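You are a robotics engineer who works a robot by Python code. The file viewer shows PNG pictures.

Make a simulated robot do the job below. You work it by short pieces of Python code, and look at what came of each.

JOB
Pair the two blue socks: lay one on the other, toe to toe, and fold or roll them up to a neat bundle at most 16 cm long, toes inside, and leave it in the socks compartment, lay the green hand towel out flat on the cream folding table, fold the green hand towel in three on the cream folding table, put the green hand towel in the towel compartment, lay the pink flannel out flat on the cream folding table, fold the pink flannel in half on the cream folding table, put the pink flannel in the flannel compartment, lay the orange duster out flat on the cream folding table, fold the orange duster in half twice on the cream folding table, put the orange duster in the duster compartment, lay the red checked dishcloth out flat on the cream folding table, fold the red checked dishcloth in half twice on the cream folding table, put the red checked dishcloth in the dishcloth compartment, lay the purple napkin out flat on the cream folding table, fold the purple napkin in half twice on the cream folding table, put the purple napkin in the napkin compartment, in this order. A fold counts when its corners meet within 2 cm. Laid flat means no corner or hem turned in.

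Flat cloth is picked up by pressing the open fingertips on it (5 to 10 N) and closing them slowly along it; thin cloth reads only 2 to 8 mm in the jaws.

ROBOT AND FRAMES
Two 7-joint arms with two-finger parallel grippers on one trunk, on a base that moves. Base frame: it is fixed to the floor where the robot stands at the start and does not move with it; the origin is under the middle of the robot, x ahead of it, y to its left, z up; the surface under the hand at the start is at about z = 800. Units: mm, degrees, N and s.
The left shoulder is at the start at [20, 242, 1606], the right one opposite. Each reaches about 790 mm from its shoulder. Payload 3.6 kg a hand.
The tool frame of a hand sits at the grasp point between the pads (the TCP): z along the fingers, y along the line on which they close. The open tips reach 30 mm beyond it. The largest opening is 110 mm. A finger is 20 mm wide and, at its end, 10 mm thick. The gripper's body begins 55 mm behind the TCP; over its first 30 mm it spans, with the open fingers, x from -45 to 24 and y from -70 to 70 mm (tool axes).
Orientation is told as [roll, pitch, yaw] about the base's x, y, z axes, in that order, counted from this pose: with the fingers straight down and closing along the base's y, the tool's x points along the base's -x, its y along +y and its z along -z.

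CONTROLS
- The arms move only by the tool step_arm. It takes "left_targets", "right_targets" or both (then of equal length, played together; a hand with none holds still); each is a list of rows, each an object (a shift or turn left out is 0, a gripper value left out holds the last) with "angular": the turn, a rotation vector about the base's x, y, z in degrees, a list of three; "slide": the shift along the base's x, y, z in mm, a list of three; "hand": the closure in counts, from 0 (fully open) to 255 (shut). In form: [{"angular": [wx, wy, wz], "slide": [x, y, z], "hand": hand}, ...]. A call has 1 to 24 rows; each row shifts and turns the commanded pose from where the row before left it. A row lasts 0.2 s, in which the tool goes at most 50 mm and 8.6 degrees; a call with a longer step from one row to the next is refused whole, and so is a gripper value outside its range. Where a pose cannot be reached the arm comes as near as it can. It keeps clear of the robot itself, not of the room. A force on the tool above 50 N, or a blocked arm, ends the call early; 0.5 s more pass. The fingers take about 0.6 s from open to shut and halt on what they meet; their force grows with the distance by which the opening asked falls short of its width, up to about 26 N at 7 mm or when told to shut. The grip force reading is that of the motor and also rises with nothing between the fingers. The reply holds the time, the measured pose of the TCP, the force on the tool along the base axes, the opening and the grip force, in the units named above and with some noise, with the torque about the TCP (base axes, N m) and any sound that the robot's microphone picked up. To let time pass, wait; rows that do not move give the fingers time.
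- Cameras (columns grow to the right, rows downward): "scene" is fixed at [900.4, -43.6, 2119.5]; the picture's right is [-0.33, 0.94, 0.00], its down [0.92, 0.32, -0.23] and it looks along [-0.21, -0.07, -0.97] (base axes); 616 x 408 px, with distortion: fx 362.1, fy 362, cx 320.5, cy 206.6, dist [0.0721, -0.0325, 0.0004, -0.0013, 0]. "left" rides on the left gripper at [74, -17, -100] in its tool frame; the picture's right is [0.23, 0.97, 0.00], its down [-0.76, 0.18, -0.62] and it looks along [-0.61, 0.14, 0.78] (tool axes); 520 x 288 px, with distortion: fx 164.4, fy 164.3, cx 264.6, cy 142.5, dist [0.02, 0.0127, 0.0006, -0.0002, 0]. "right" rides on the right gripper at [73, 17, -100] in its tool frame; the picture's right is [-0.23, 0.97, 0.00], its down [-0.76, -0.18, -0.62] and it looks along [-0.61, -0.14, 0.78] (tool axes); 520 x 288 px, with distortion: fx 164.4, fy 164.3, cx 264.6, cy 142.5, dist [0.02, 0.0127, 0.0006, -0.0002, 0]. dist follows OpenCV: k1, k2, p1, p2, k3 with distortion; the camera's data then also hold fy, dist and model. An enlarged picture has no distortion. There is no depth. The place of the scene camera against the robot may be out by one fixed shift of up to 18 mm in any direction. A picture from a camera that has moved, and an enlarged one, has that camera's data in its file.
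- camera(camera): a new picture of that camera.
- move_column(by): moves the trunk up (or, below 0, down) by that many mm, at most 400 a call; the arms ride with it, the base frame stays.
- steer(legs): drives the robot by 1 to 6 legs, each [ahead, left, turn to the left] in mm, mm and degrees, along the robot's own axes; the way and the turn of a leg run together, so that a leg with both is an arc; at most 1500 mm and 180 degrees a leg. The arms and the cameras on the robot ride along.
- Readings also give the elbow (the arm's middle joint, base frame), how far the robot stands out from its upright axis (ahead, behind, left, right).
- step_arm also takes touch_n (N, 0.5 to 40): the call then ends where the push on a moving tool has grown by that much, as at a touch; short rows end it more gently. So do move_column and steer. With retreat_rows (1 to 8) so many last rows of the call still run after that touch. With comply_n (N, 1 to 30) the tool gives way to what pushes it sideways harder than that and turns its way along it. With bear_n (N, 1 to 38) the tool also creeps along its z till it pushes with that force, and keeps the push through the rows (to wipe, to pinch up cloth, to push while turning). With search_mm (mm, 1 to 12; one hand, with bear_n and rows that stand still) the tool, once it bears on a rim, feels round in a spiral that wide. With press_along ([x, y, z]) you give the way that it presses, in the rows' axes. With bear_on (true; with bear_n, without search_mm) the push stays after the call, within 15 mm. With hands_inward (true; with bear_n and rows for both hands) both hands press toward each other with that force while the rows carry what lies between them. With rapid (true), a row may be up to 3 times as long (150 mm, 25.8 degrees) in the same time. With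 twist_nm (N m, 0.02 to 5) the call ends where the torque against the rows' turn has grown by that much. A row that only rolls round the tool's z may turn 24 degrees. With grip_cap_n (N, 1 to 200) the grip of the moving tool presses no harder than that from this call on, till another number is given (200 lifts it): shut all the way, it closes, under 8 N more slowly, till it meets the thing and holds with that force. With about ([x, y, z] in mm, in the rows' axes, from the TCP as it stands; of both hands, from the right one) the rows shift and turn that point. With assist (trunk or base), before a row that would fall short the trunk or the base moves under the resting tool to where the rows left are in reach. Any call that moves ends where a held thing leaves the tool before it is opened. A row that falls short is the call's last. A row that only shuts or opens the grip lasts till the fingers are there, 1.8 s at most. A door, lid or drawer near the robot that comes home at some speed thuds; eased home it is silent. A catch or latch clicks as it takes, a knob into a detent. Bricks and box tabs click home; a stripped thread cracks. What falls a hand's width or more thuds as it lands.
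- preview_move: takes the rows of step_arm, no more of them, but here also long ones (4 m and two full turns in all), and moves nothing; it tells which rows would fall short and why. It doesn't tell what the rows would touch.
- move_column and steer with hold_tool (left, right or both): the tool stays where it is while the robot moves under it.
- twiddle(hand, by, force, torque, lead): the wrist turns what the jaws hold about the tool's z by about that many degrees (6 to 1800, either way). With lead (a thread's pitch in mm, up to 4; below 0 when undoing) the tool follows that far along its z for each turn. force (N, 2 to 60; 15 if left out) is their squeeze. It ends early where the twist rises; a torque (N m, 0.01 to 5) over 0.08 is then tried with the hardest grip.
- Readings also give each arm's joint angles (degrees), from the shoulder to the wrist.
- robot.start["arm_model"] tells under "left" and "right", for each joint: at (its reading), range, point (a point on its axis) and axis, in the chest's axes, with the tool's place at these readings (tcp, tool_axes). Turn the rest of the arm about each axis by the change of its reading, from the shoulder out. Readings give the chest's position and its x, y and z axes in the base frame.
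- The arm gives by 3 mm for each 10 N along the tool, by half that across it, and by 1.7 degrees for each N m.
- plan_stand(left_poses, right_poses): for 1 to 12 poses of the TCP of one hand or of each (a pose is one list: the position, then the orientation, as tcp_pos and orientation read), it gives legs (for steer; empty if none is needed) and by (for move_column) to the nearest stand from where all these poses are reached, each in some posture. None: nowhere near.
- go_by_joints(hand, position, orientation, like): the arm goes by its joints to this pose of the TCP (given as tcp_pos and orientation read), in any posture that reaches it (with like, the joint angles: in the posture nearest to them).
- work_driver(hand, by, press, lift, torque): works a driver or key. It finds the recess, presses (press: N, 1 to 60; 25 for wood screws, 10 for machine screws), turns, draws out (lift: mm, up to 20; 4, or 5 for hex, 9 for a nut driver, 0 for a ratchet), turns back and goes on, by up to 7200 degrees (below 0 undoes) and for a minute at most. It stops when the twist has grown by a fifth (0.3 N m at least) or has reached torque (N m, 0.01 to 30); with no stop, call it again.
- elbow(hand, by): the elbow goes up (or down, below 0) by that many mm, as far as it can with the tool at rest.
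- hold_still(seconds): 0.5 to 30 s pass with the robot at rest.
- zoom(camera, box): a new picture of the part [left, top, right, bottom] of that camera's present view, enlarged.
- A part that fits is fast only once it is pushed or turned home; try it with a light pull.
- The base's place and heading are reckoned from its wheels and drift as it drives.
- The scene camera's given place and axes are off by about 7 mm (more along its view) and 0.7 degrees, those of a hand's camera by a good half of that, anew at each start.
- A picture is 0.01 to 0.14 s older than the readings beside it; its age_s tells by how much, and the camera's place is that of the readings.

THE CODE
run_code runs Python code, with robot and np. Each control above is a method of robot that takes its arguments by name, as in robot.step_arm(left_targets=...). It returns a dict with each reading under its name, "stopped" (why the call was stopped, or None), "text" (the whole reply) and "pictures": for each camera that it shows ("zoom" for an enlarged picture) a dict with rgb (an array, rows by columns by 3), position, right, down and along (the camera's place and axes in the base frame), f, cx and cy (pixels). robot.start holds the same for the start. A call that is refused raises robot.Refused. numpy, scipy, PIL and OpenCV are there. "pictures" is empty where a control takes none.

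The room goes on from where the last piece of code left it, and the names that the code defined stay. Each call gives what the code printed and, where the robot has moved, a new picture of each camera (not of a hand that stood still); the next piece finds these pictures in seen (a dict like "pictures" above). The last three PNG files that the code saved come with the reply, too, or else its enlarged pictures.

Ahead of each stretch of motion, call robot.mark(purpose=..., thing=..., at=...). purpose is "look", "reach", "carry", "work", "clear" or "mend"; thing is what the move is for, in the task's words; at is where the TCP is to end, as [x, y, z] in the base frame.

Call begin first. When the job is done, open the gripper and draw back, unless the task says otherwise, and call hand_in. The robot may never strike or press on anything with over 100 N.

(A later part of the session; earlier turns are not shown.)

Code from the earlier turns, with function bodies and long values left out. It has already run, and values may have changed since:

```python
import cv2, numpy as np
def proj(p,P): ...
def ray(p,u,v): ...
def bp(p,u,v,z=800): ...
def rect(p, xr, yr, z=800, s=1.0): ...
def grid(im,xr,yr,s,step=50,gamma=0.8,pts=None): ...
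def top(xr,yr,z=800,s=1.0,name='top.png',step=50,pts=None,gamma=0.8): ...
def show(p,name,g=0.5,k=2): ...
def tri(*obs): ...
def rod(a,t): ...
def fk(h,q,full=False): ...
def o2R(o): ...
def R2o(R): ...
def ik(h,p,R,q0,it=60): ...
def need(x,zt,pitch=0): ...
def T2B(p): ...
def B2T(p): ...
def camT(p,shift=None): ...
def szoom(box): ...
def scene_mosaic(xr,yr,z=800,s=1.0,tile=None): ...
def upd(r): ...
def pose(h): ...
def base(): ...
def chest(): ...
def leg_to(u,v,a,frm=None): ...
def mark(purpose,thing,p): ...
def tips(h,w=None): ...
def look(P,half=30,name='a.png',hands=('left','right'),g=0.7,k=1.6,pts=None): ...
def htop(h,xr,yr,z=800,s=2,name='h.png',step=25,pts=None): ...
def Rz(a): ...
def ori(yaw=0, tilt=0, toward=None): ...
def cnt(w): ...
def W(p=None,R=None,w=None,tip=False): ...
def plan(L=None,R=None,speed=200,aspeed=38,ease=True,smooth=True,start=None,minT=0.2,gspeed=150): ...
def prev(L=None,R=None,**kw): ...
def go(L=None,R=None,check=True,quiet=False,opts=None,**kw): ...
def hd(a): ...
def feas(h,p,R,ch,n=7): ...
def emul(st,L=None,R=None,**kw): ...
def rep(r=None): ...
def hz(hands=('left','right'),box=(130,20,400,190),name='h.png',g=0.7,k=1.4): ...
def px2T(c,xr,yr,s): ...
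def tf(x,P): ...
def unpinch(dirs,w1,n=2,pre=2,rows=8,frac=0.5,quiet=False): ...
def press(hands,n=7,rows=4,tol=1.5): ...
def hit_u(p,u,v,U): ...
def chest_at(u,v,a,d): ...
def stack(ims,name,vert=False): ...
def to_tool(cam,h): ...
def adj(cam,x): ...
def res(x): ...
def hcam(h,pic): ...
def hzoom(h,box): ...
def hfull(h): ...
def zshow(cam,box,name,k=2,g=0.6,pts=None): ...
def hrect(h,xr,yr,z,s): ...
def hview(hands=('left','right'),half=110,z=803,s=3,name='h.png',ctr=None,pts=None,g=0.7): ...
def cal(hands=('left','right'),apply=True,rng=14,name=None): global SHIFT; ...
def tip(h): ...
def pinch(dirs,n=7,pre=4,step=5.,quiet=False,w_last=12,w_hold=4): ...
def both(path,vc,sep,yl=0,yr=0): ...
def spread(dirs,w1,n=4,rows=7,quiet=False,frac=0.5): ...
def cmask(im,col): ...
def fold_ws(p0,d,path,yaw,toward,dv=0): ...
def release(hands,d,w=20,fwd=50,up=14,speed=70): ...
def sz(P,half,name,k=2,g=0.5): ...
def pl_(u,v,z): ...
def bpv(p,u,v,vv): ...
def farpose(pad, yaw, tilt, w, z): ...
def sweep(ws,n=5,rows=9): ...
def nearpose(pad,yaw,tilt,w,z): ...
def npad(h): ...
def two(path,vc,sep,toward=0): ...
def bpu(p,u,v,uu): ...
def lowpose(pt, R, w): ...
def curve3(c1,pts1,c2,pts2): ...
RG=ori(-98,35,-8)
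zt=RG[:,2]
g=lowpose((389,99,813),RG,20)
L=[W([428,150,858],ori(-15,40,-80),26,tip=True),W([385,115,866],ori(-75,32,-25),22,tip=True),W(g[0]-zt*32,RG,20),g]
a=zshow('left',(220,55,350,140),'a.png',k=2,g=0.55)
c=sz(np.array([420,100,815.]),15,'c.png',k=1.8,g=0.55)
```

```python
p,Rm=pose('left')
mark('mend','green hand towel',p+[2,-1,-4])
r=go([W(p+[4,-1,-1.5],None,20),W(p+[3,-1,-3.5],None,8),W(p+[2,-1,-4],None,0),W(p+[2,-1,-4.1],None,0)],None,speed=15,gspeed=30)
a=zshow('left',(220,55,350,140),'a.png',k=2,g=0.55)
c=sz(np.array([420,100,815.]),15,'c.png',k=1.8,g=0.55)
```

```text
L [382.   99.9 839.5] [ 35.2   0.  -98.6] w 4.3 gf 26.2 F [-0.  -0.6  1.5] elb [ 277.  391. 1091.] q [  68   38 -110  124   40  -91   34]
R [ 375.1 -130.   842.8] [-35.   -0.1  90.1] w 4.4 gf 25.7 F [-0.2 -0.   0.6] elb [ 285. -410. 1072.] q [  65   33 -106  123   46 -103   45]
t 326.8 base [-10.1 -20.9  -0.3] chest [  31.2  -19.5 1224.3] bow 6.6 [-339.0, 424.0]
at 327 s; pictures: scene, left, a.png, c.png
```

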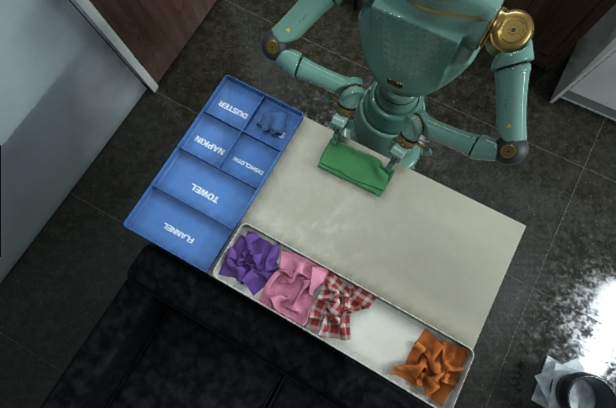

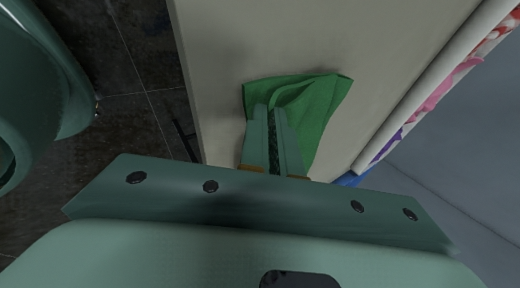

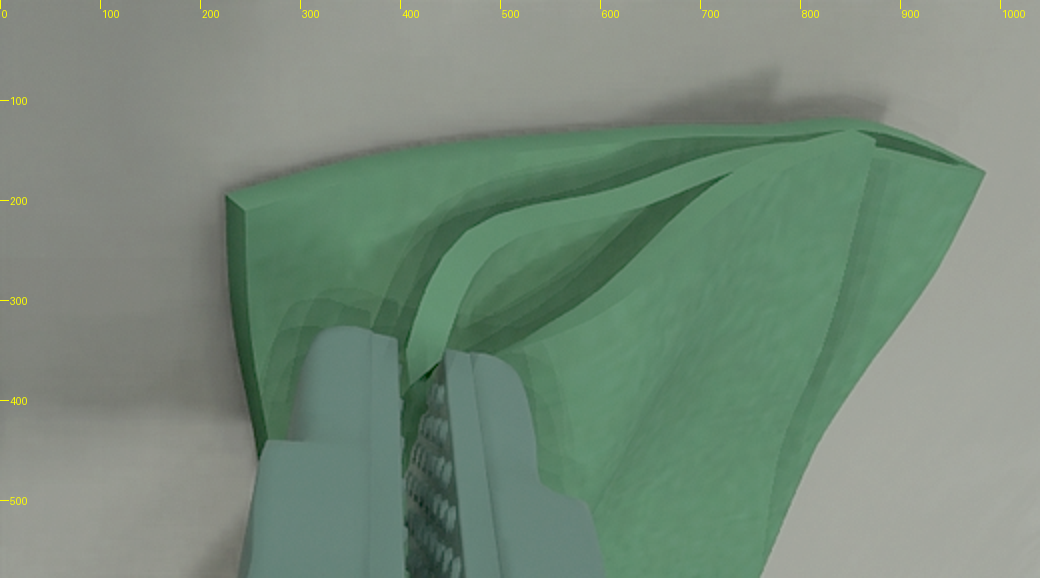

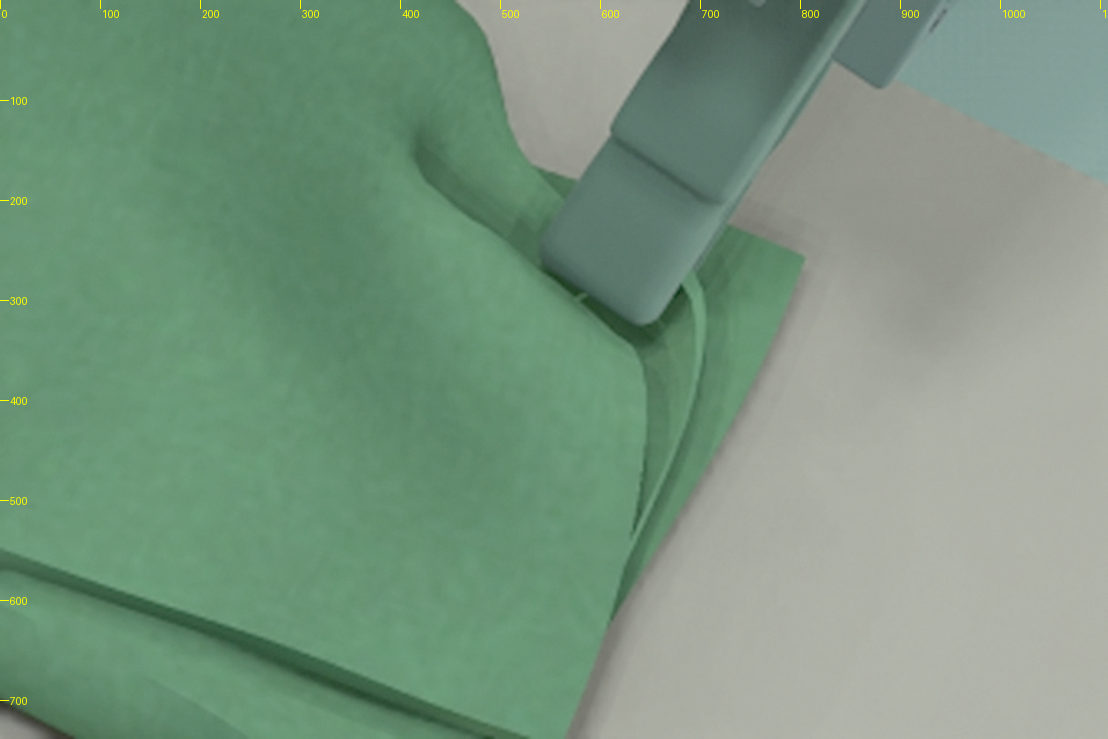

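```python
L=[W([408,99,840],ori(-96,31,-6),tip=True),W([432,101,882],ori(-93,22,-3),tip=True),W([468,103,925],ori(-90,10,0),tip=True),W([497,104,948],ori(-90,0,0),tip=True)]
R=[W([402,-130,838],ori(90,31,0),tip=True),W([430,-130,878],ori(90,22,0),tip=True),W([472,-130,920],ori(90,10,0),tip=True),W([503,-130,942],ori(90,0,0),tip=True)]
mark('mend','green hand towel',L[-1][0])
r=go(L,R,speed=110)
hz(name='h.png',box=(130,10,400,170),g=0.55)
top((340,600),(-220,200),803,2.4,'c.png',step=20)
hview(half=110,s=3,ctr={'left':(460,100),'right':(460,-130)},name='a.png',z=804)
```

```text
L [497.9 103.5 977.3] [  0.2   0.1 -89.8] w 4.3 gf 25.7 F [-0.9 -1.2 -0.7] elb [ 337.  343. 1203.] q [  93   28  -95   90  117 -100    4]
R [ 504.3 -129.7  970.2] [-0.6  0.  90.2] w 4.3 gf 26.0 F [ 0.4  0.6 -0.2] elb [ 345. -369. 1182.] q [  88   25  -89   87  115 -104    4]
t 329.4 base [-10.2 -20.9  -0.3] chest [  31.1  -19.3 1224.8] bow 6.6 [-339.0, 424.0]
at 331 s; pictures: scene, right, left, h.png, c.png, a.png
```

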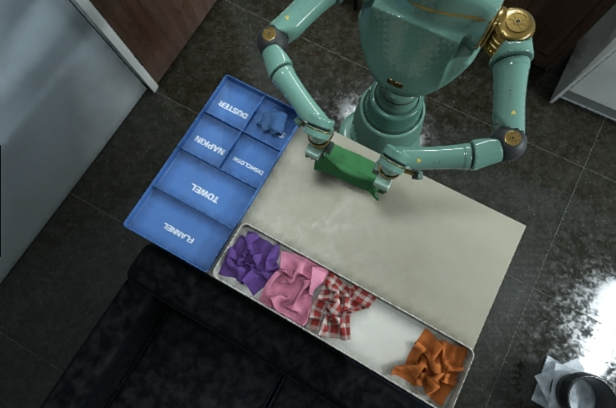

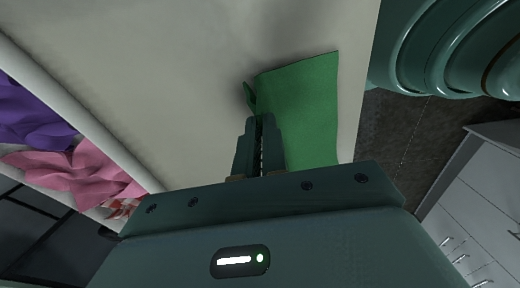

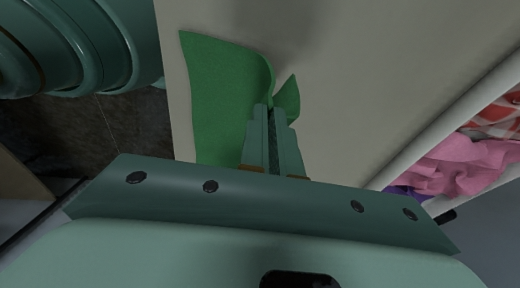

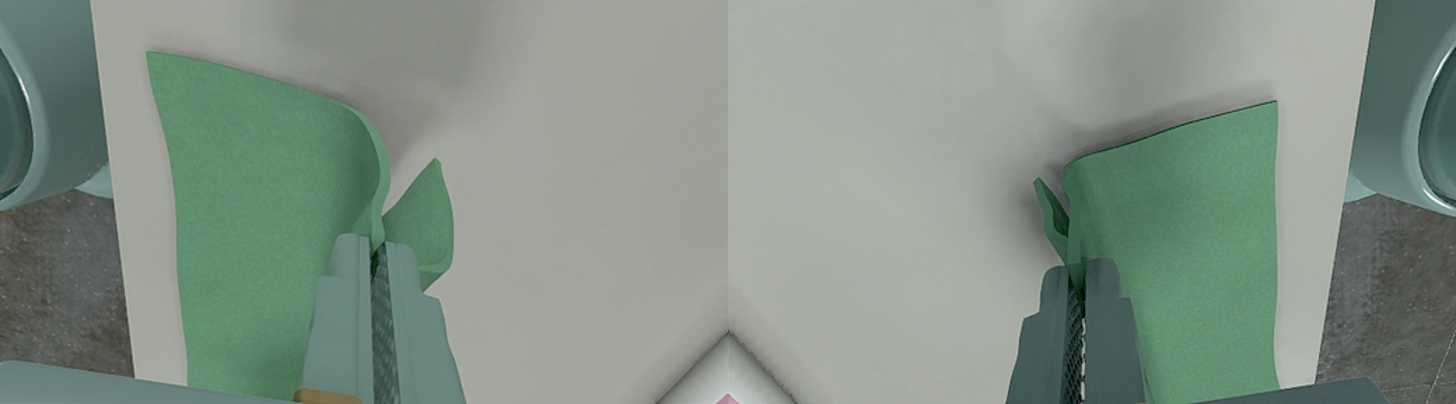

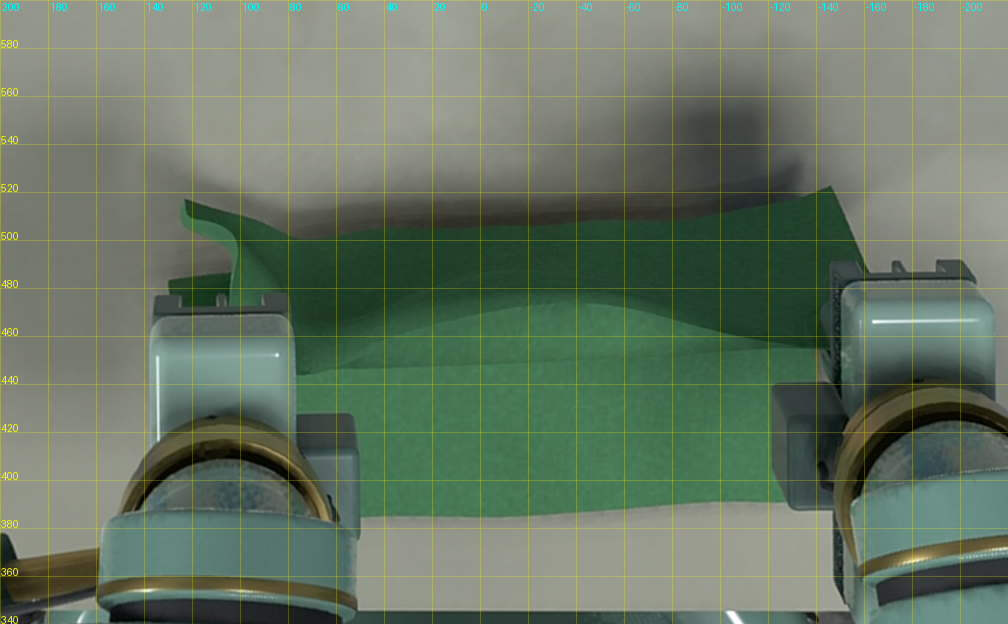

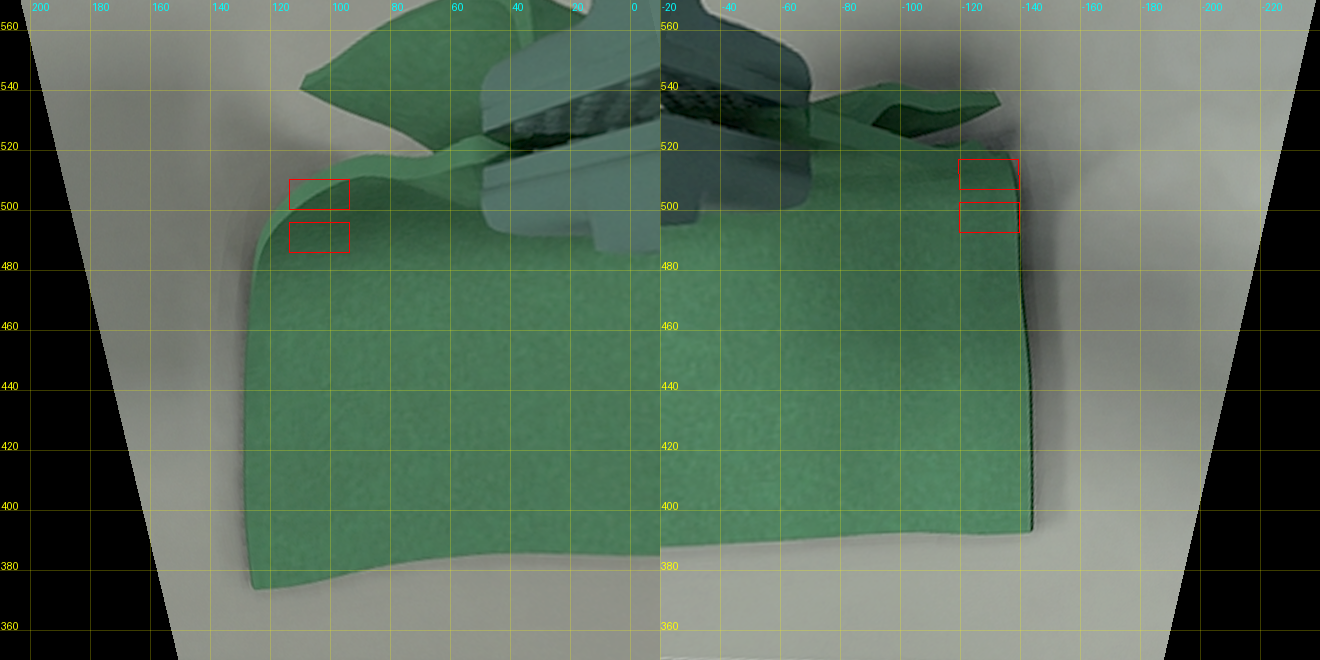

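```python
a=zshow('left',(225,40,335,135),'a.png',k=1.8,g=0.55)
b=zshow('right',(215,55,305,135),'b.png',k=1.5,g=0.5)
c=sz(np.array([500,100,880.]),17,'c.png',k=1.8,g=0.55)
```

```text
at 331 s; pictures: a.png, b.png, c.png
```

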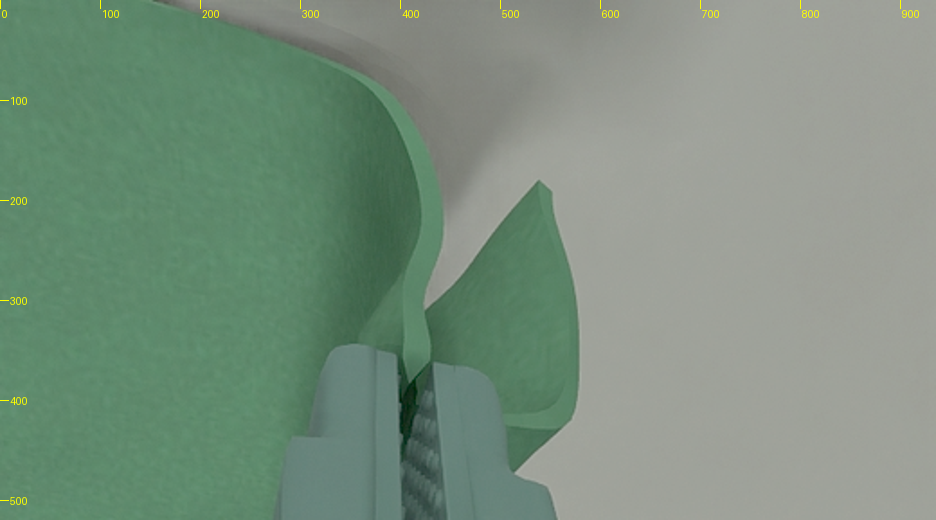

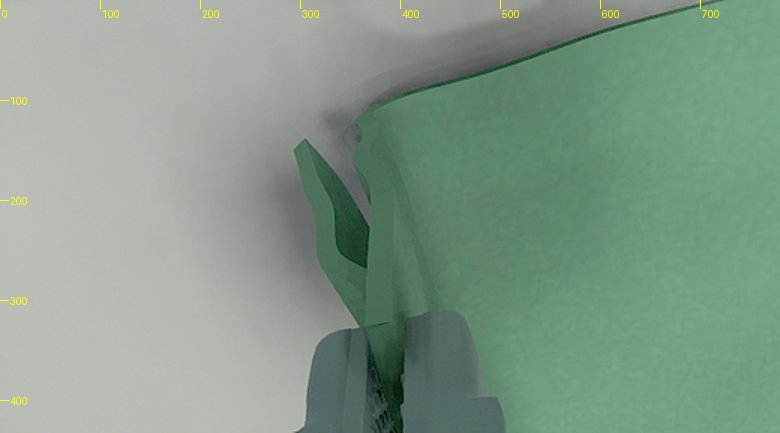

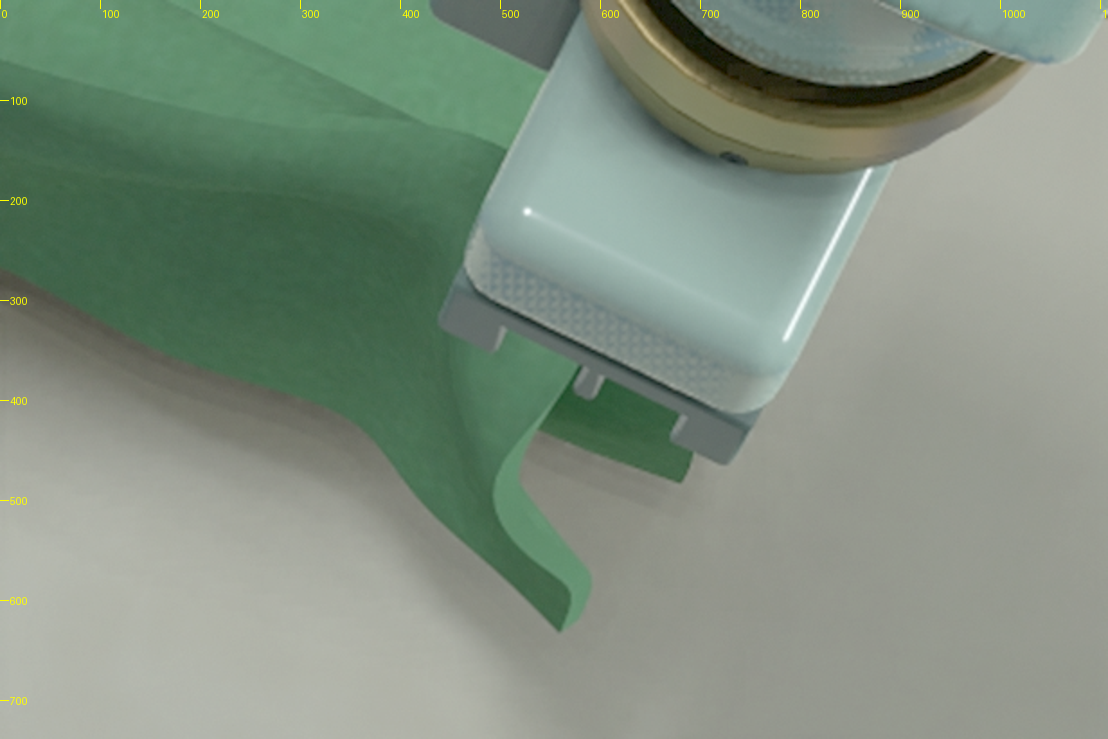

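```python
print(tri((a,540,182),(c,562,630)))
L=[W([505,109,925],ori(-90,3,0),tip=True),W([465,111,900],ori(-90,12,0),tip=True),W([420,112,866],ori(-90,24,0),tip=True),W([395,113,832],ori(-90,33,0),tip=True),W([386,113,817],ori(-90,35,0),tip=True)]
R=[W([520,-130,925],ori(90,3,0),tip=True),W([482,-130,903],ori(90,12,0),tip=True),W([440,-130,868],ori(90,24,0),tip=True),W([415,-130,832],ori(90,33,0),tip=True),W([406,-130,817],ori(90,35,0),tip=True)]
mark('work','green hand towel',L[-1][0])
r=go(L,R,speed=[80,110,100,80,50])
top((340,560),(-180,160),815,3,'c.png',step=20)
a=zshow('left',(220,55,360,140),'a.png',k=1.6,g=0.55)
b=zshow('right',(180,80,290,140),'b.png',k=1.6,g=0.5)
```

```text
(array([530.8, 121.6, 850.8]), array([0.8, 0.8]))
L [368.2 111.8 841.3] [ 34.6  -0.6 -89.8] w 3.9 gf 25.9 F [ 0.1 -3.   0.5] elb [ 279.  387. 1088.] q [  68   37 -110  126   44 -100   46]
R [ 388.2 -127.6  841.5] [-34.4  -0.1  89.9] w 4.4 gf 26.7 F [0.6 4.5 0.2] elb [ 285. -405. 1074.] q [  66   33 -106  121   48 -101   43]
t 333.9 base [-10.2 -20.8  -0.3] chest [  30.5  -19.8 1225.7] bow 6.6 [-339.0, 424.0]
at 334 s; pictures: scene, right, left, c.png, a.png, b.png
```

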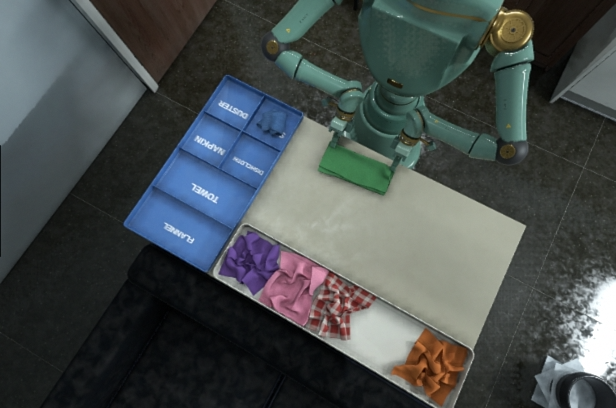

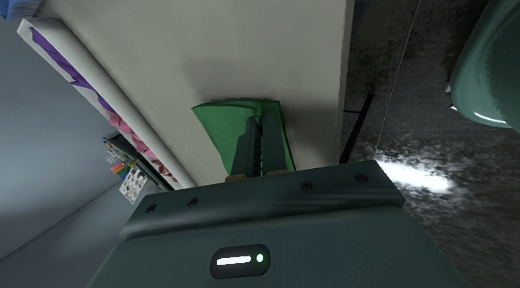

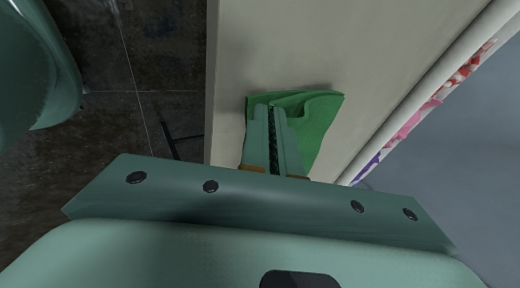

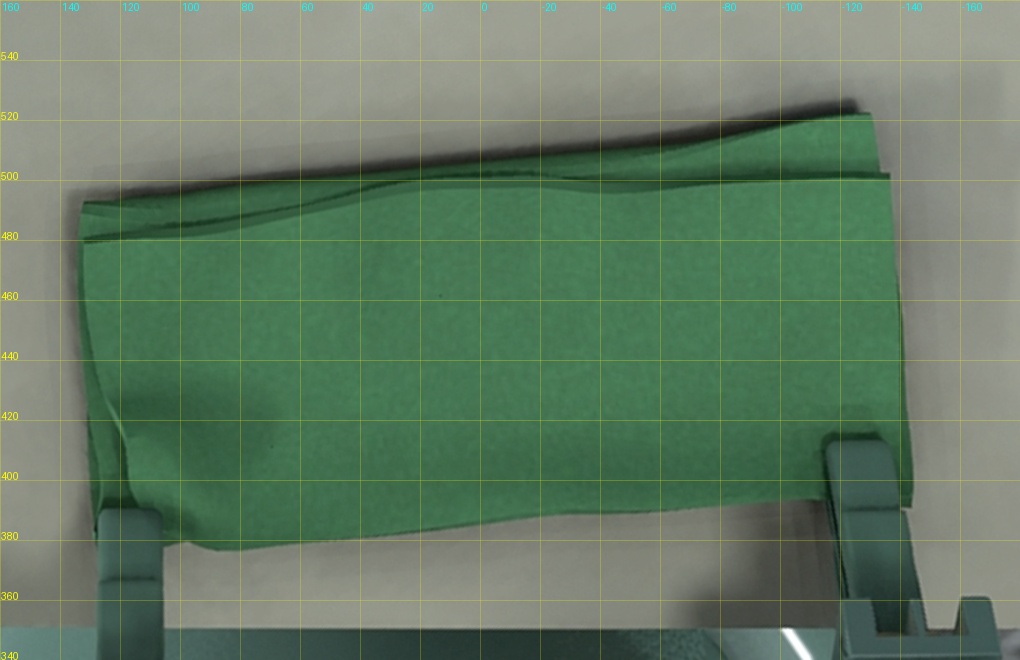

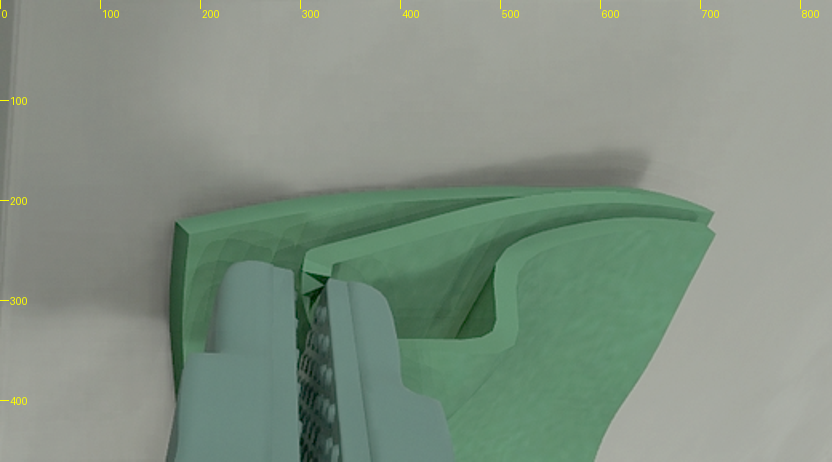

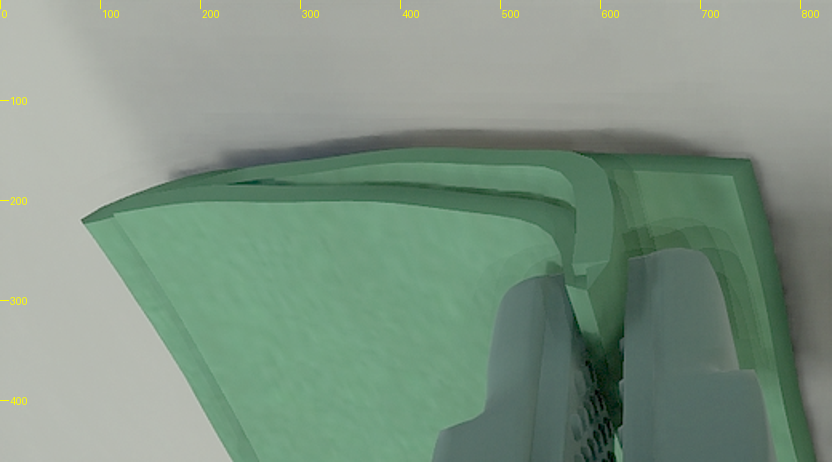

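```python
b=zshow('right',(185,88,290,135),'b.png',k=2.2,g=0.5)
c=sz(np.array([455,-135,815.]),15,'c.png',k=1.8,g=0.55)
```

```text
at 334 s; pictures: b.png, c.png
```

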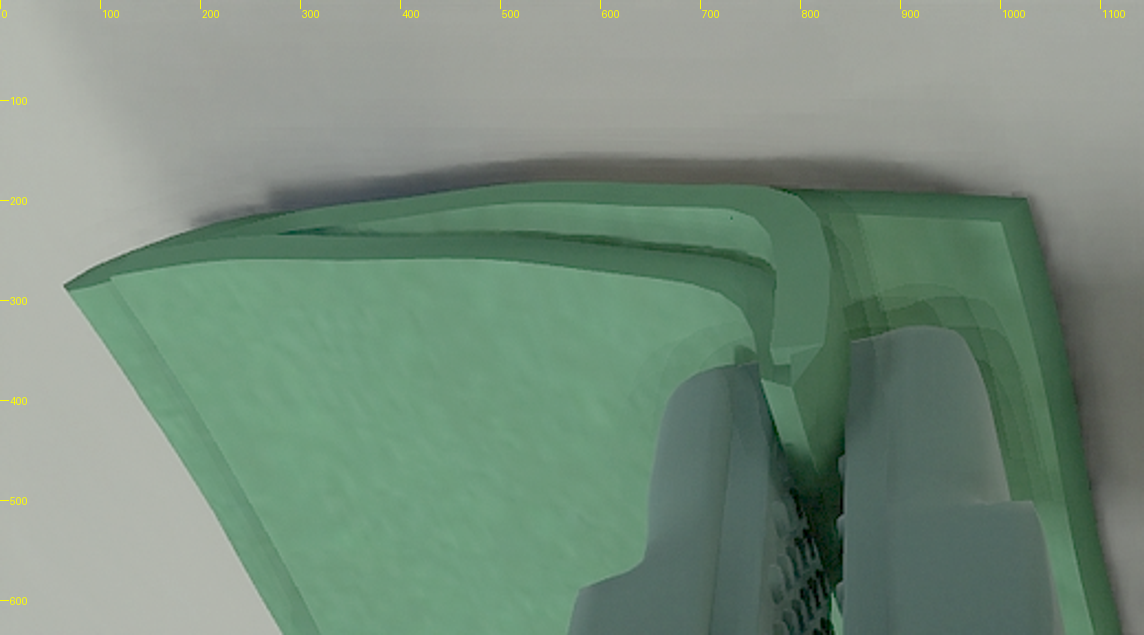

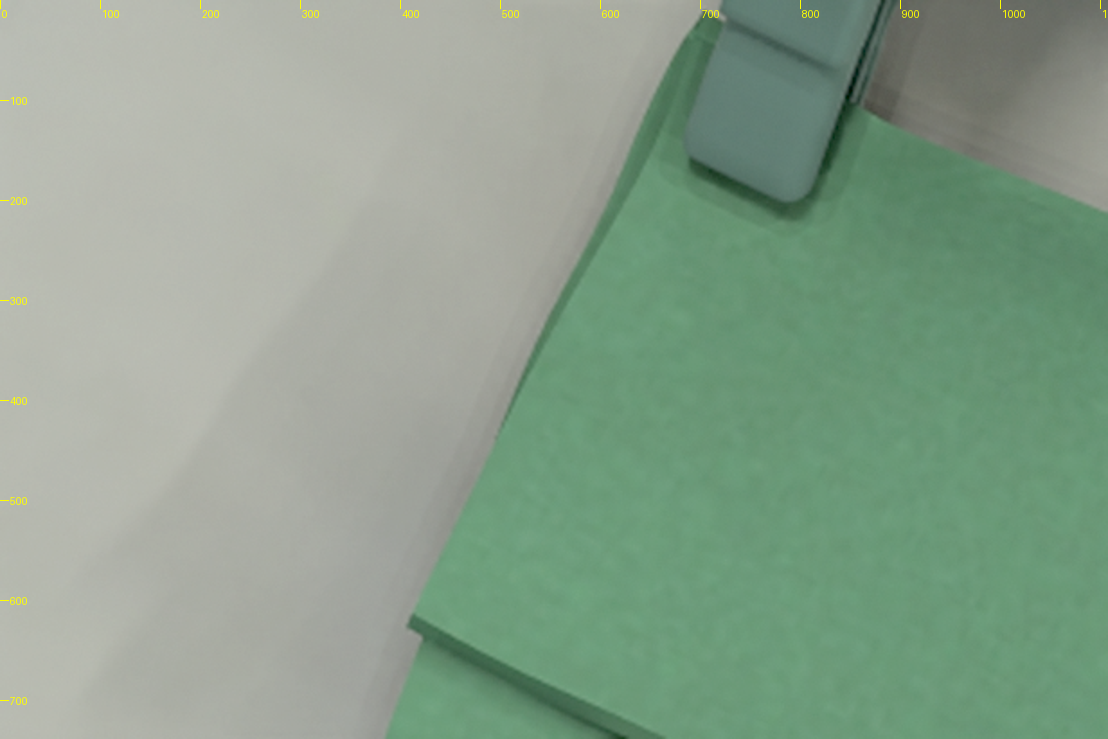

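```python
c=sz(np.array([462,-135,815.]),18,'c.png',k=1.8,g=0.55)
c1=sz(np.array([455,-135,815.]),15,None,k=1.8,g=0.55)
print('B',tri((b,110,275),(c1,412,614)))
print('A',bp(b,1003,221,804.5))
for vv in(-136,-139,-142):
    print(vv,'apex',bpv(b,785,358,vv).round(1),'midfoot',bpv(b,760,205,vv).round(1),'Bfoot',bpv(b,720,280,vv).round(1))
print('crease',bpv(b,64,286,-130).round(1),bpv(b,64,286,-133).round(1))
print(tips('right').round(1))
```

```text
B (array([ 502.8, -136.9,  820.9]), array([1.5, 1.5]))
A [ 393.5 -144.4  804.5]
-136 apex [ 410.8 -136.   815.5] midfoot [ 432.5 -136.   790.6] Bfoot [ 426.7 -136.   804.7]
-139 apex [ 406.8 -139.   819.7] midfoot [ 427.6 -139.   795.7] Bfoot [ 422.  -139.   809.3]
-142 apex [ 402.7 -142.   823.8] midfoot [ 422.6 -142.   800.9] Bfoot [ 417.3 -142.   813.9]
crease [ 531.1 -130.   813.5] [ 522.8 -133.   817.3]
[[[ 407.  -117.6  818. ]
  [ 406.9 -137.6  818. ]
  [ 415.2 -137.6  823.6]
  [ 415.2 -117.6  823.7]]

 [[ 403.3 -117.6  815.5]
  [ 403.3 -137.6  815.5]
  [ 395.  -137.6  809.8]
  [ 395.1 -117.6  809.9]]]
at 334 s; pictures: c.png
```

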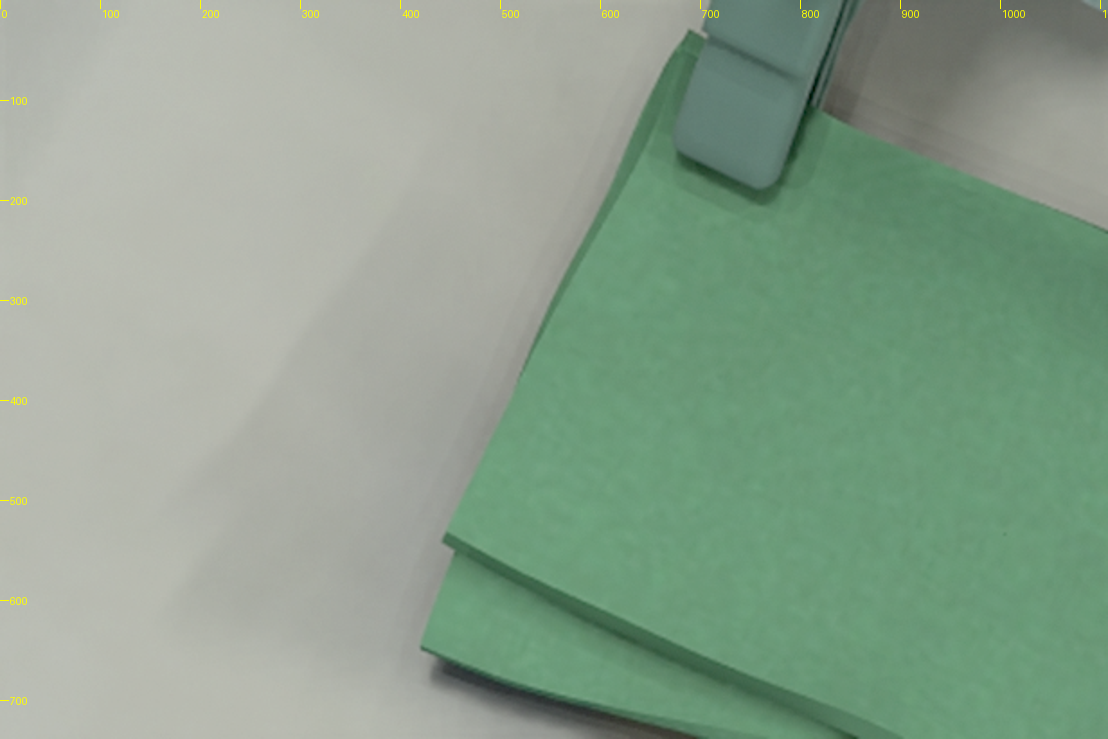

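```python
L=[W([398,111,840],ori(-90,33,0),tip=True),W([425,110,882],ori(-90,30,0),tip=True),W([465,109,918],ori(-90,30,0),tip=True),W([505,109,938],ori(-90,30,0),tip=True)]
R=[W([416,-128,840],ori(90,33,0),tip=True),W([442,-128,880],ori(90,30,0),tip=True),W([480,-128,915],ori(90,30,0),tip=True),W([518,-128,935],ori(90,30,0),tip=True)]
mark('mend','green hand towel',L[-1][0]+[85,0,0])
r=go(L,R,speed=130,quiet=True)
r=upd(robot.steer(legs=[leg_to(75,-21,0)]));rep(r)
hz(name='h.png',box=(130,10,400,170),g=0.55)
top((360,700),(-220,200),803,2.4,'c.png',step=20)
```

```text
L [576.6 112.5 963.5] [ 30.    0.3 -90.3] w 3.5 gf 25.7 F [-0.4 -3.2  0.1] elb [ 401.  388. 1176.] q [ 87  37 -97 115  75 -93  22]
R [ 590.7 -126.4  960.2] [-30.   -0.1  90.4] w 4.3 gf 26.0 F [-0.2  2.5  0.2] elb [ 408. -404. 1160.] q [ 84  32 -93 110  75 -95  21]
t 337.7 base [ 76.1 -18.3   0.4] chest [ 118.3  -19.2 1225.8] bow 6.6 [-340.0, 423.0]
at 339 s; pictures: scene, right, left, h.png, c.png
```

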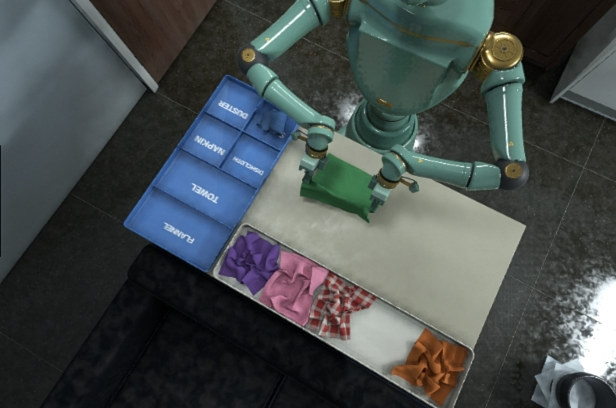

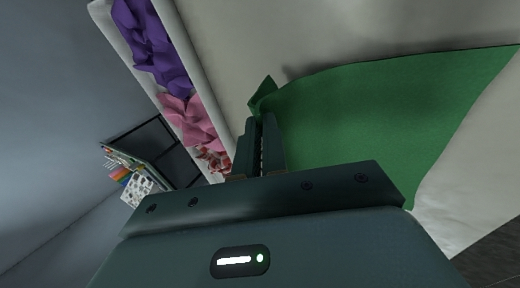

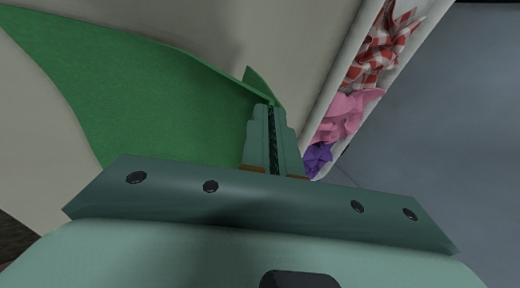

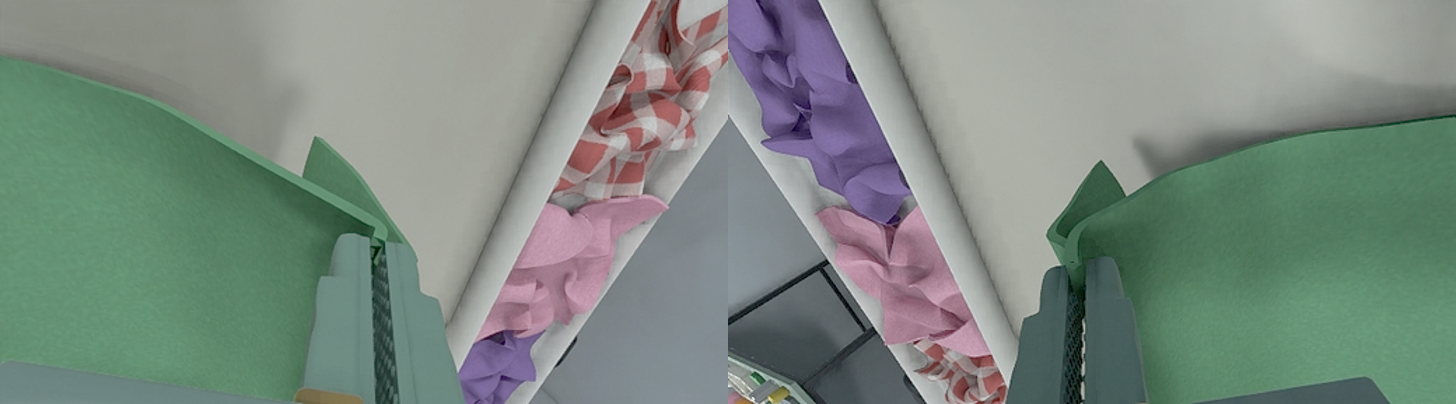

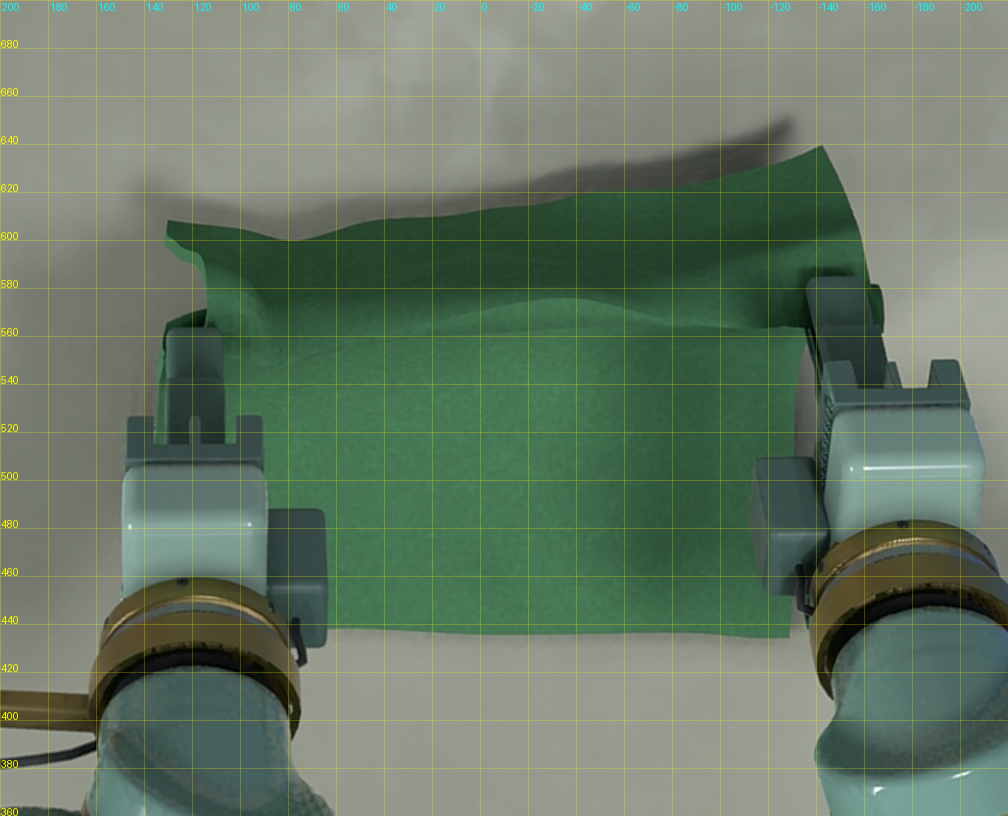

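```python
def lr(path,vl=112,vr=-125,du=7):
    return [W([u-du,vl,z],ori(-90,t,0),tip=True) for u,z,t in path],[W([u+du,vr,z],ori(90,t,0),tip=True) for u,z,t in path]
L,R=lr([(590,918,32),(574,890,35),(566,860,35),(566,842,35)])
mark('mend','green hand towel',L[-1][0])
r=go(L,R,speed=70)
hz(name='h.png',box=(130,10,400,170),g=0.55)
top((400,740),(-220,200),803,2.4,'c.png',step=20)
```

```text
L [541.  113.4 868.6] [ 34.7  -0.2 -90. ] w 3.3 gf 25.9 F [ 0.3 -1.8  1.2] elb [ 378.  384. 1114.] q [  73   36 -103  115   51  -88   30]
R [ 555.4 -125.1  869. ] [-34.6   0.   90. ] w 4.4 gf 25.6 F [-0.1  1.8  0. ] elb [ 388. -398. 1097.] q [ 71  31 -99 110  53 -91  29]
t 341.0 base [ 75.8 -18.2   0.4] chest [ 117.3  -18.8 1226. ] bow 6.6 [-340.0, 423.0]
at 341 s; pictures: scene, right, left, h.png, c.png
```

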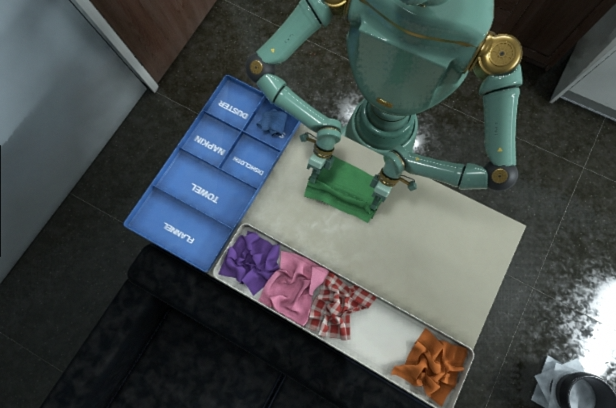

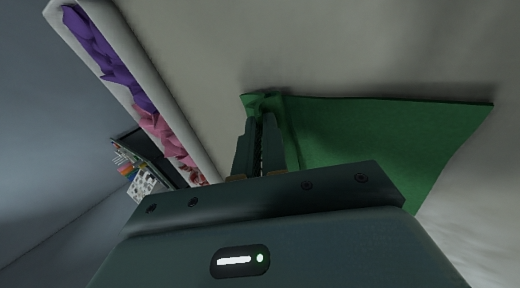

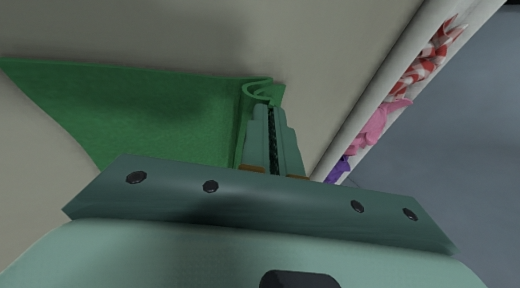

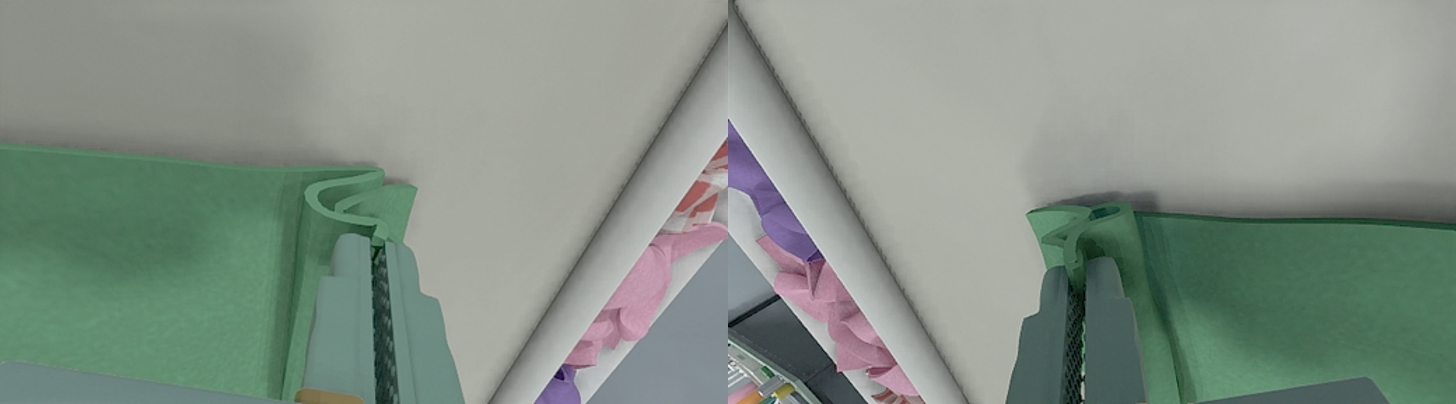

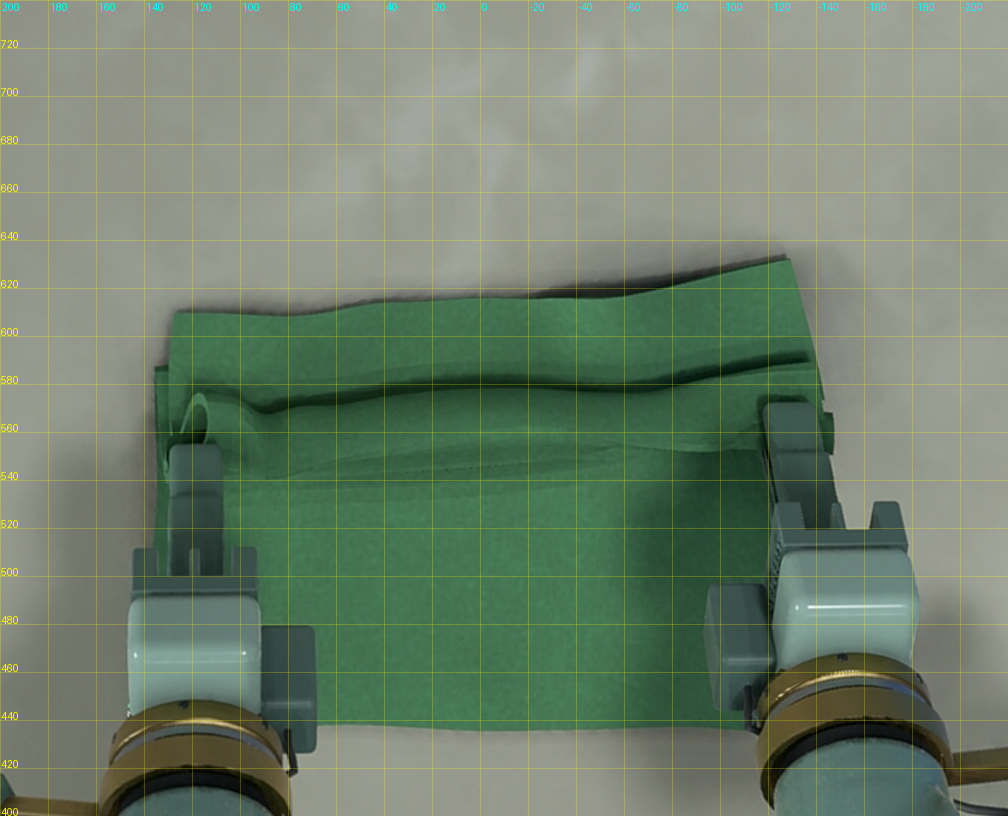

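```python
L,R=lr([(600,850,28),(650,845,16),(698,828,8)])
mark('mend','green hand towel',L[-1][0])
r=go(L,R,speed=120,quiet=True)
pl,pr=tip('left'),tip('right')
L=[W(pl+[4,0,1],ori(-90,6,0),26,tip=True),W(pl+[-4,0,38],ori(-90,2,0),44,tip=True),W([575,108,850],ori(-90,0,0),46,tip=True)]
R=[W(pr+[4,0,1],ori(90,6,0),26,tip=True),W(pr+[-4,0,38],ori(90,2,0),44,tip=True),W([575,-108,850],ori(90,0,0),46,tip=True)]
mark('reach','green hand towel',L[-1][0])
r=go(L,R,speed=150,gspeed=70)
top((400,780),(-220,200),803,2.2,'c.png',step=20)
hview(half=150,s=2.2,ctr={'left':(580,100),'right':(580,-100)},name='a.png',z=804)
```

```text
L [574.1 110.5 880.5] [  0.   -0.5 -90.3] w 60.3 gf 0.0 F [0.7 1.2 0. ] elb [ 414.  343. 1151.] q [ 81  28 -96  86 104 -90  -2]
R [ 576.2 -108.9  881.5] [ 0.4  0.4 89.8] w 45.5 gf 0.1 F [-0.3  0.2 -0.6] elb [ 422. -346. 1129.] q [ 78  21 -91  82 103 -96   2]
t 345.9 base [ 75.8 -18.2   0.4] chest [ 117.2  -19.2 1228.3] bow 6.5 [-340.0, 423.0]
at 346 s; pictures: scene, right, left, c.png, a.png
```

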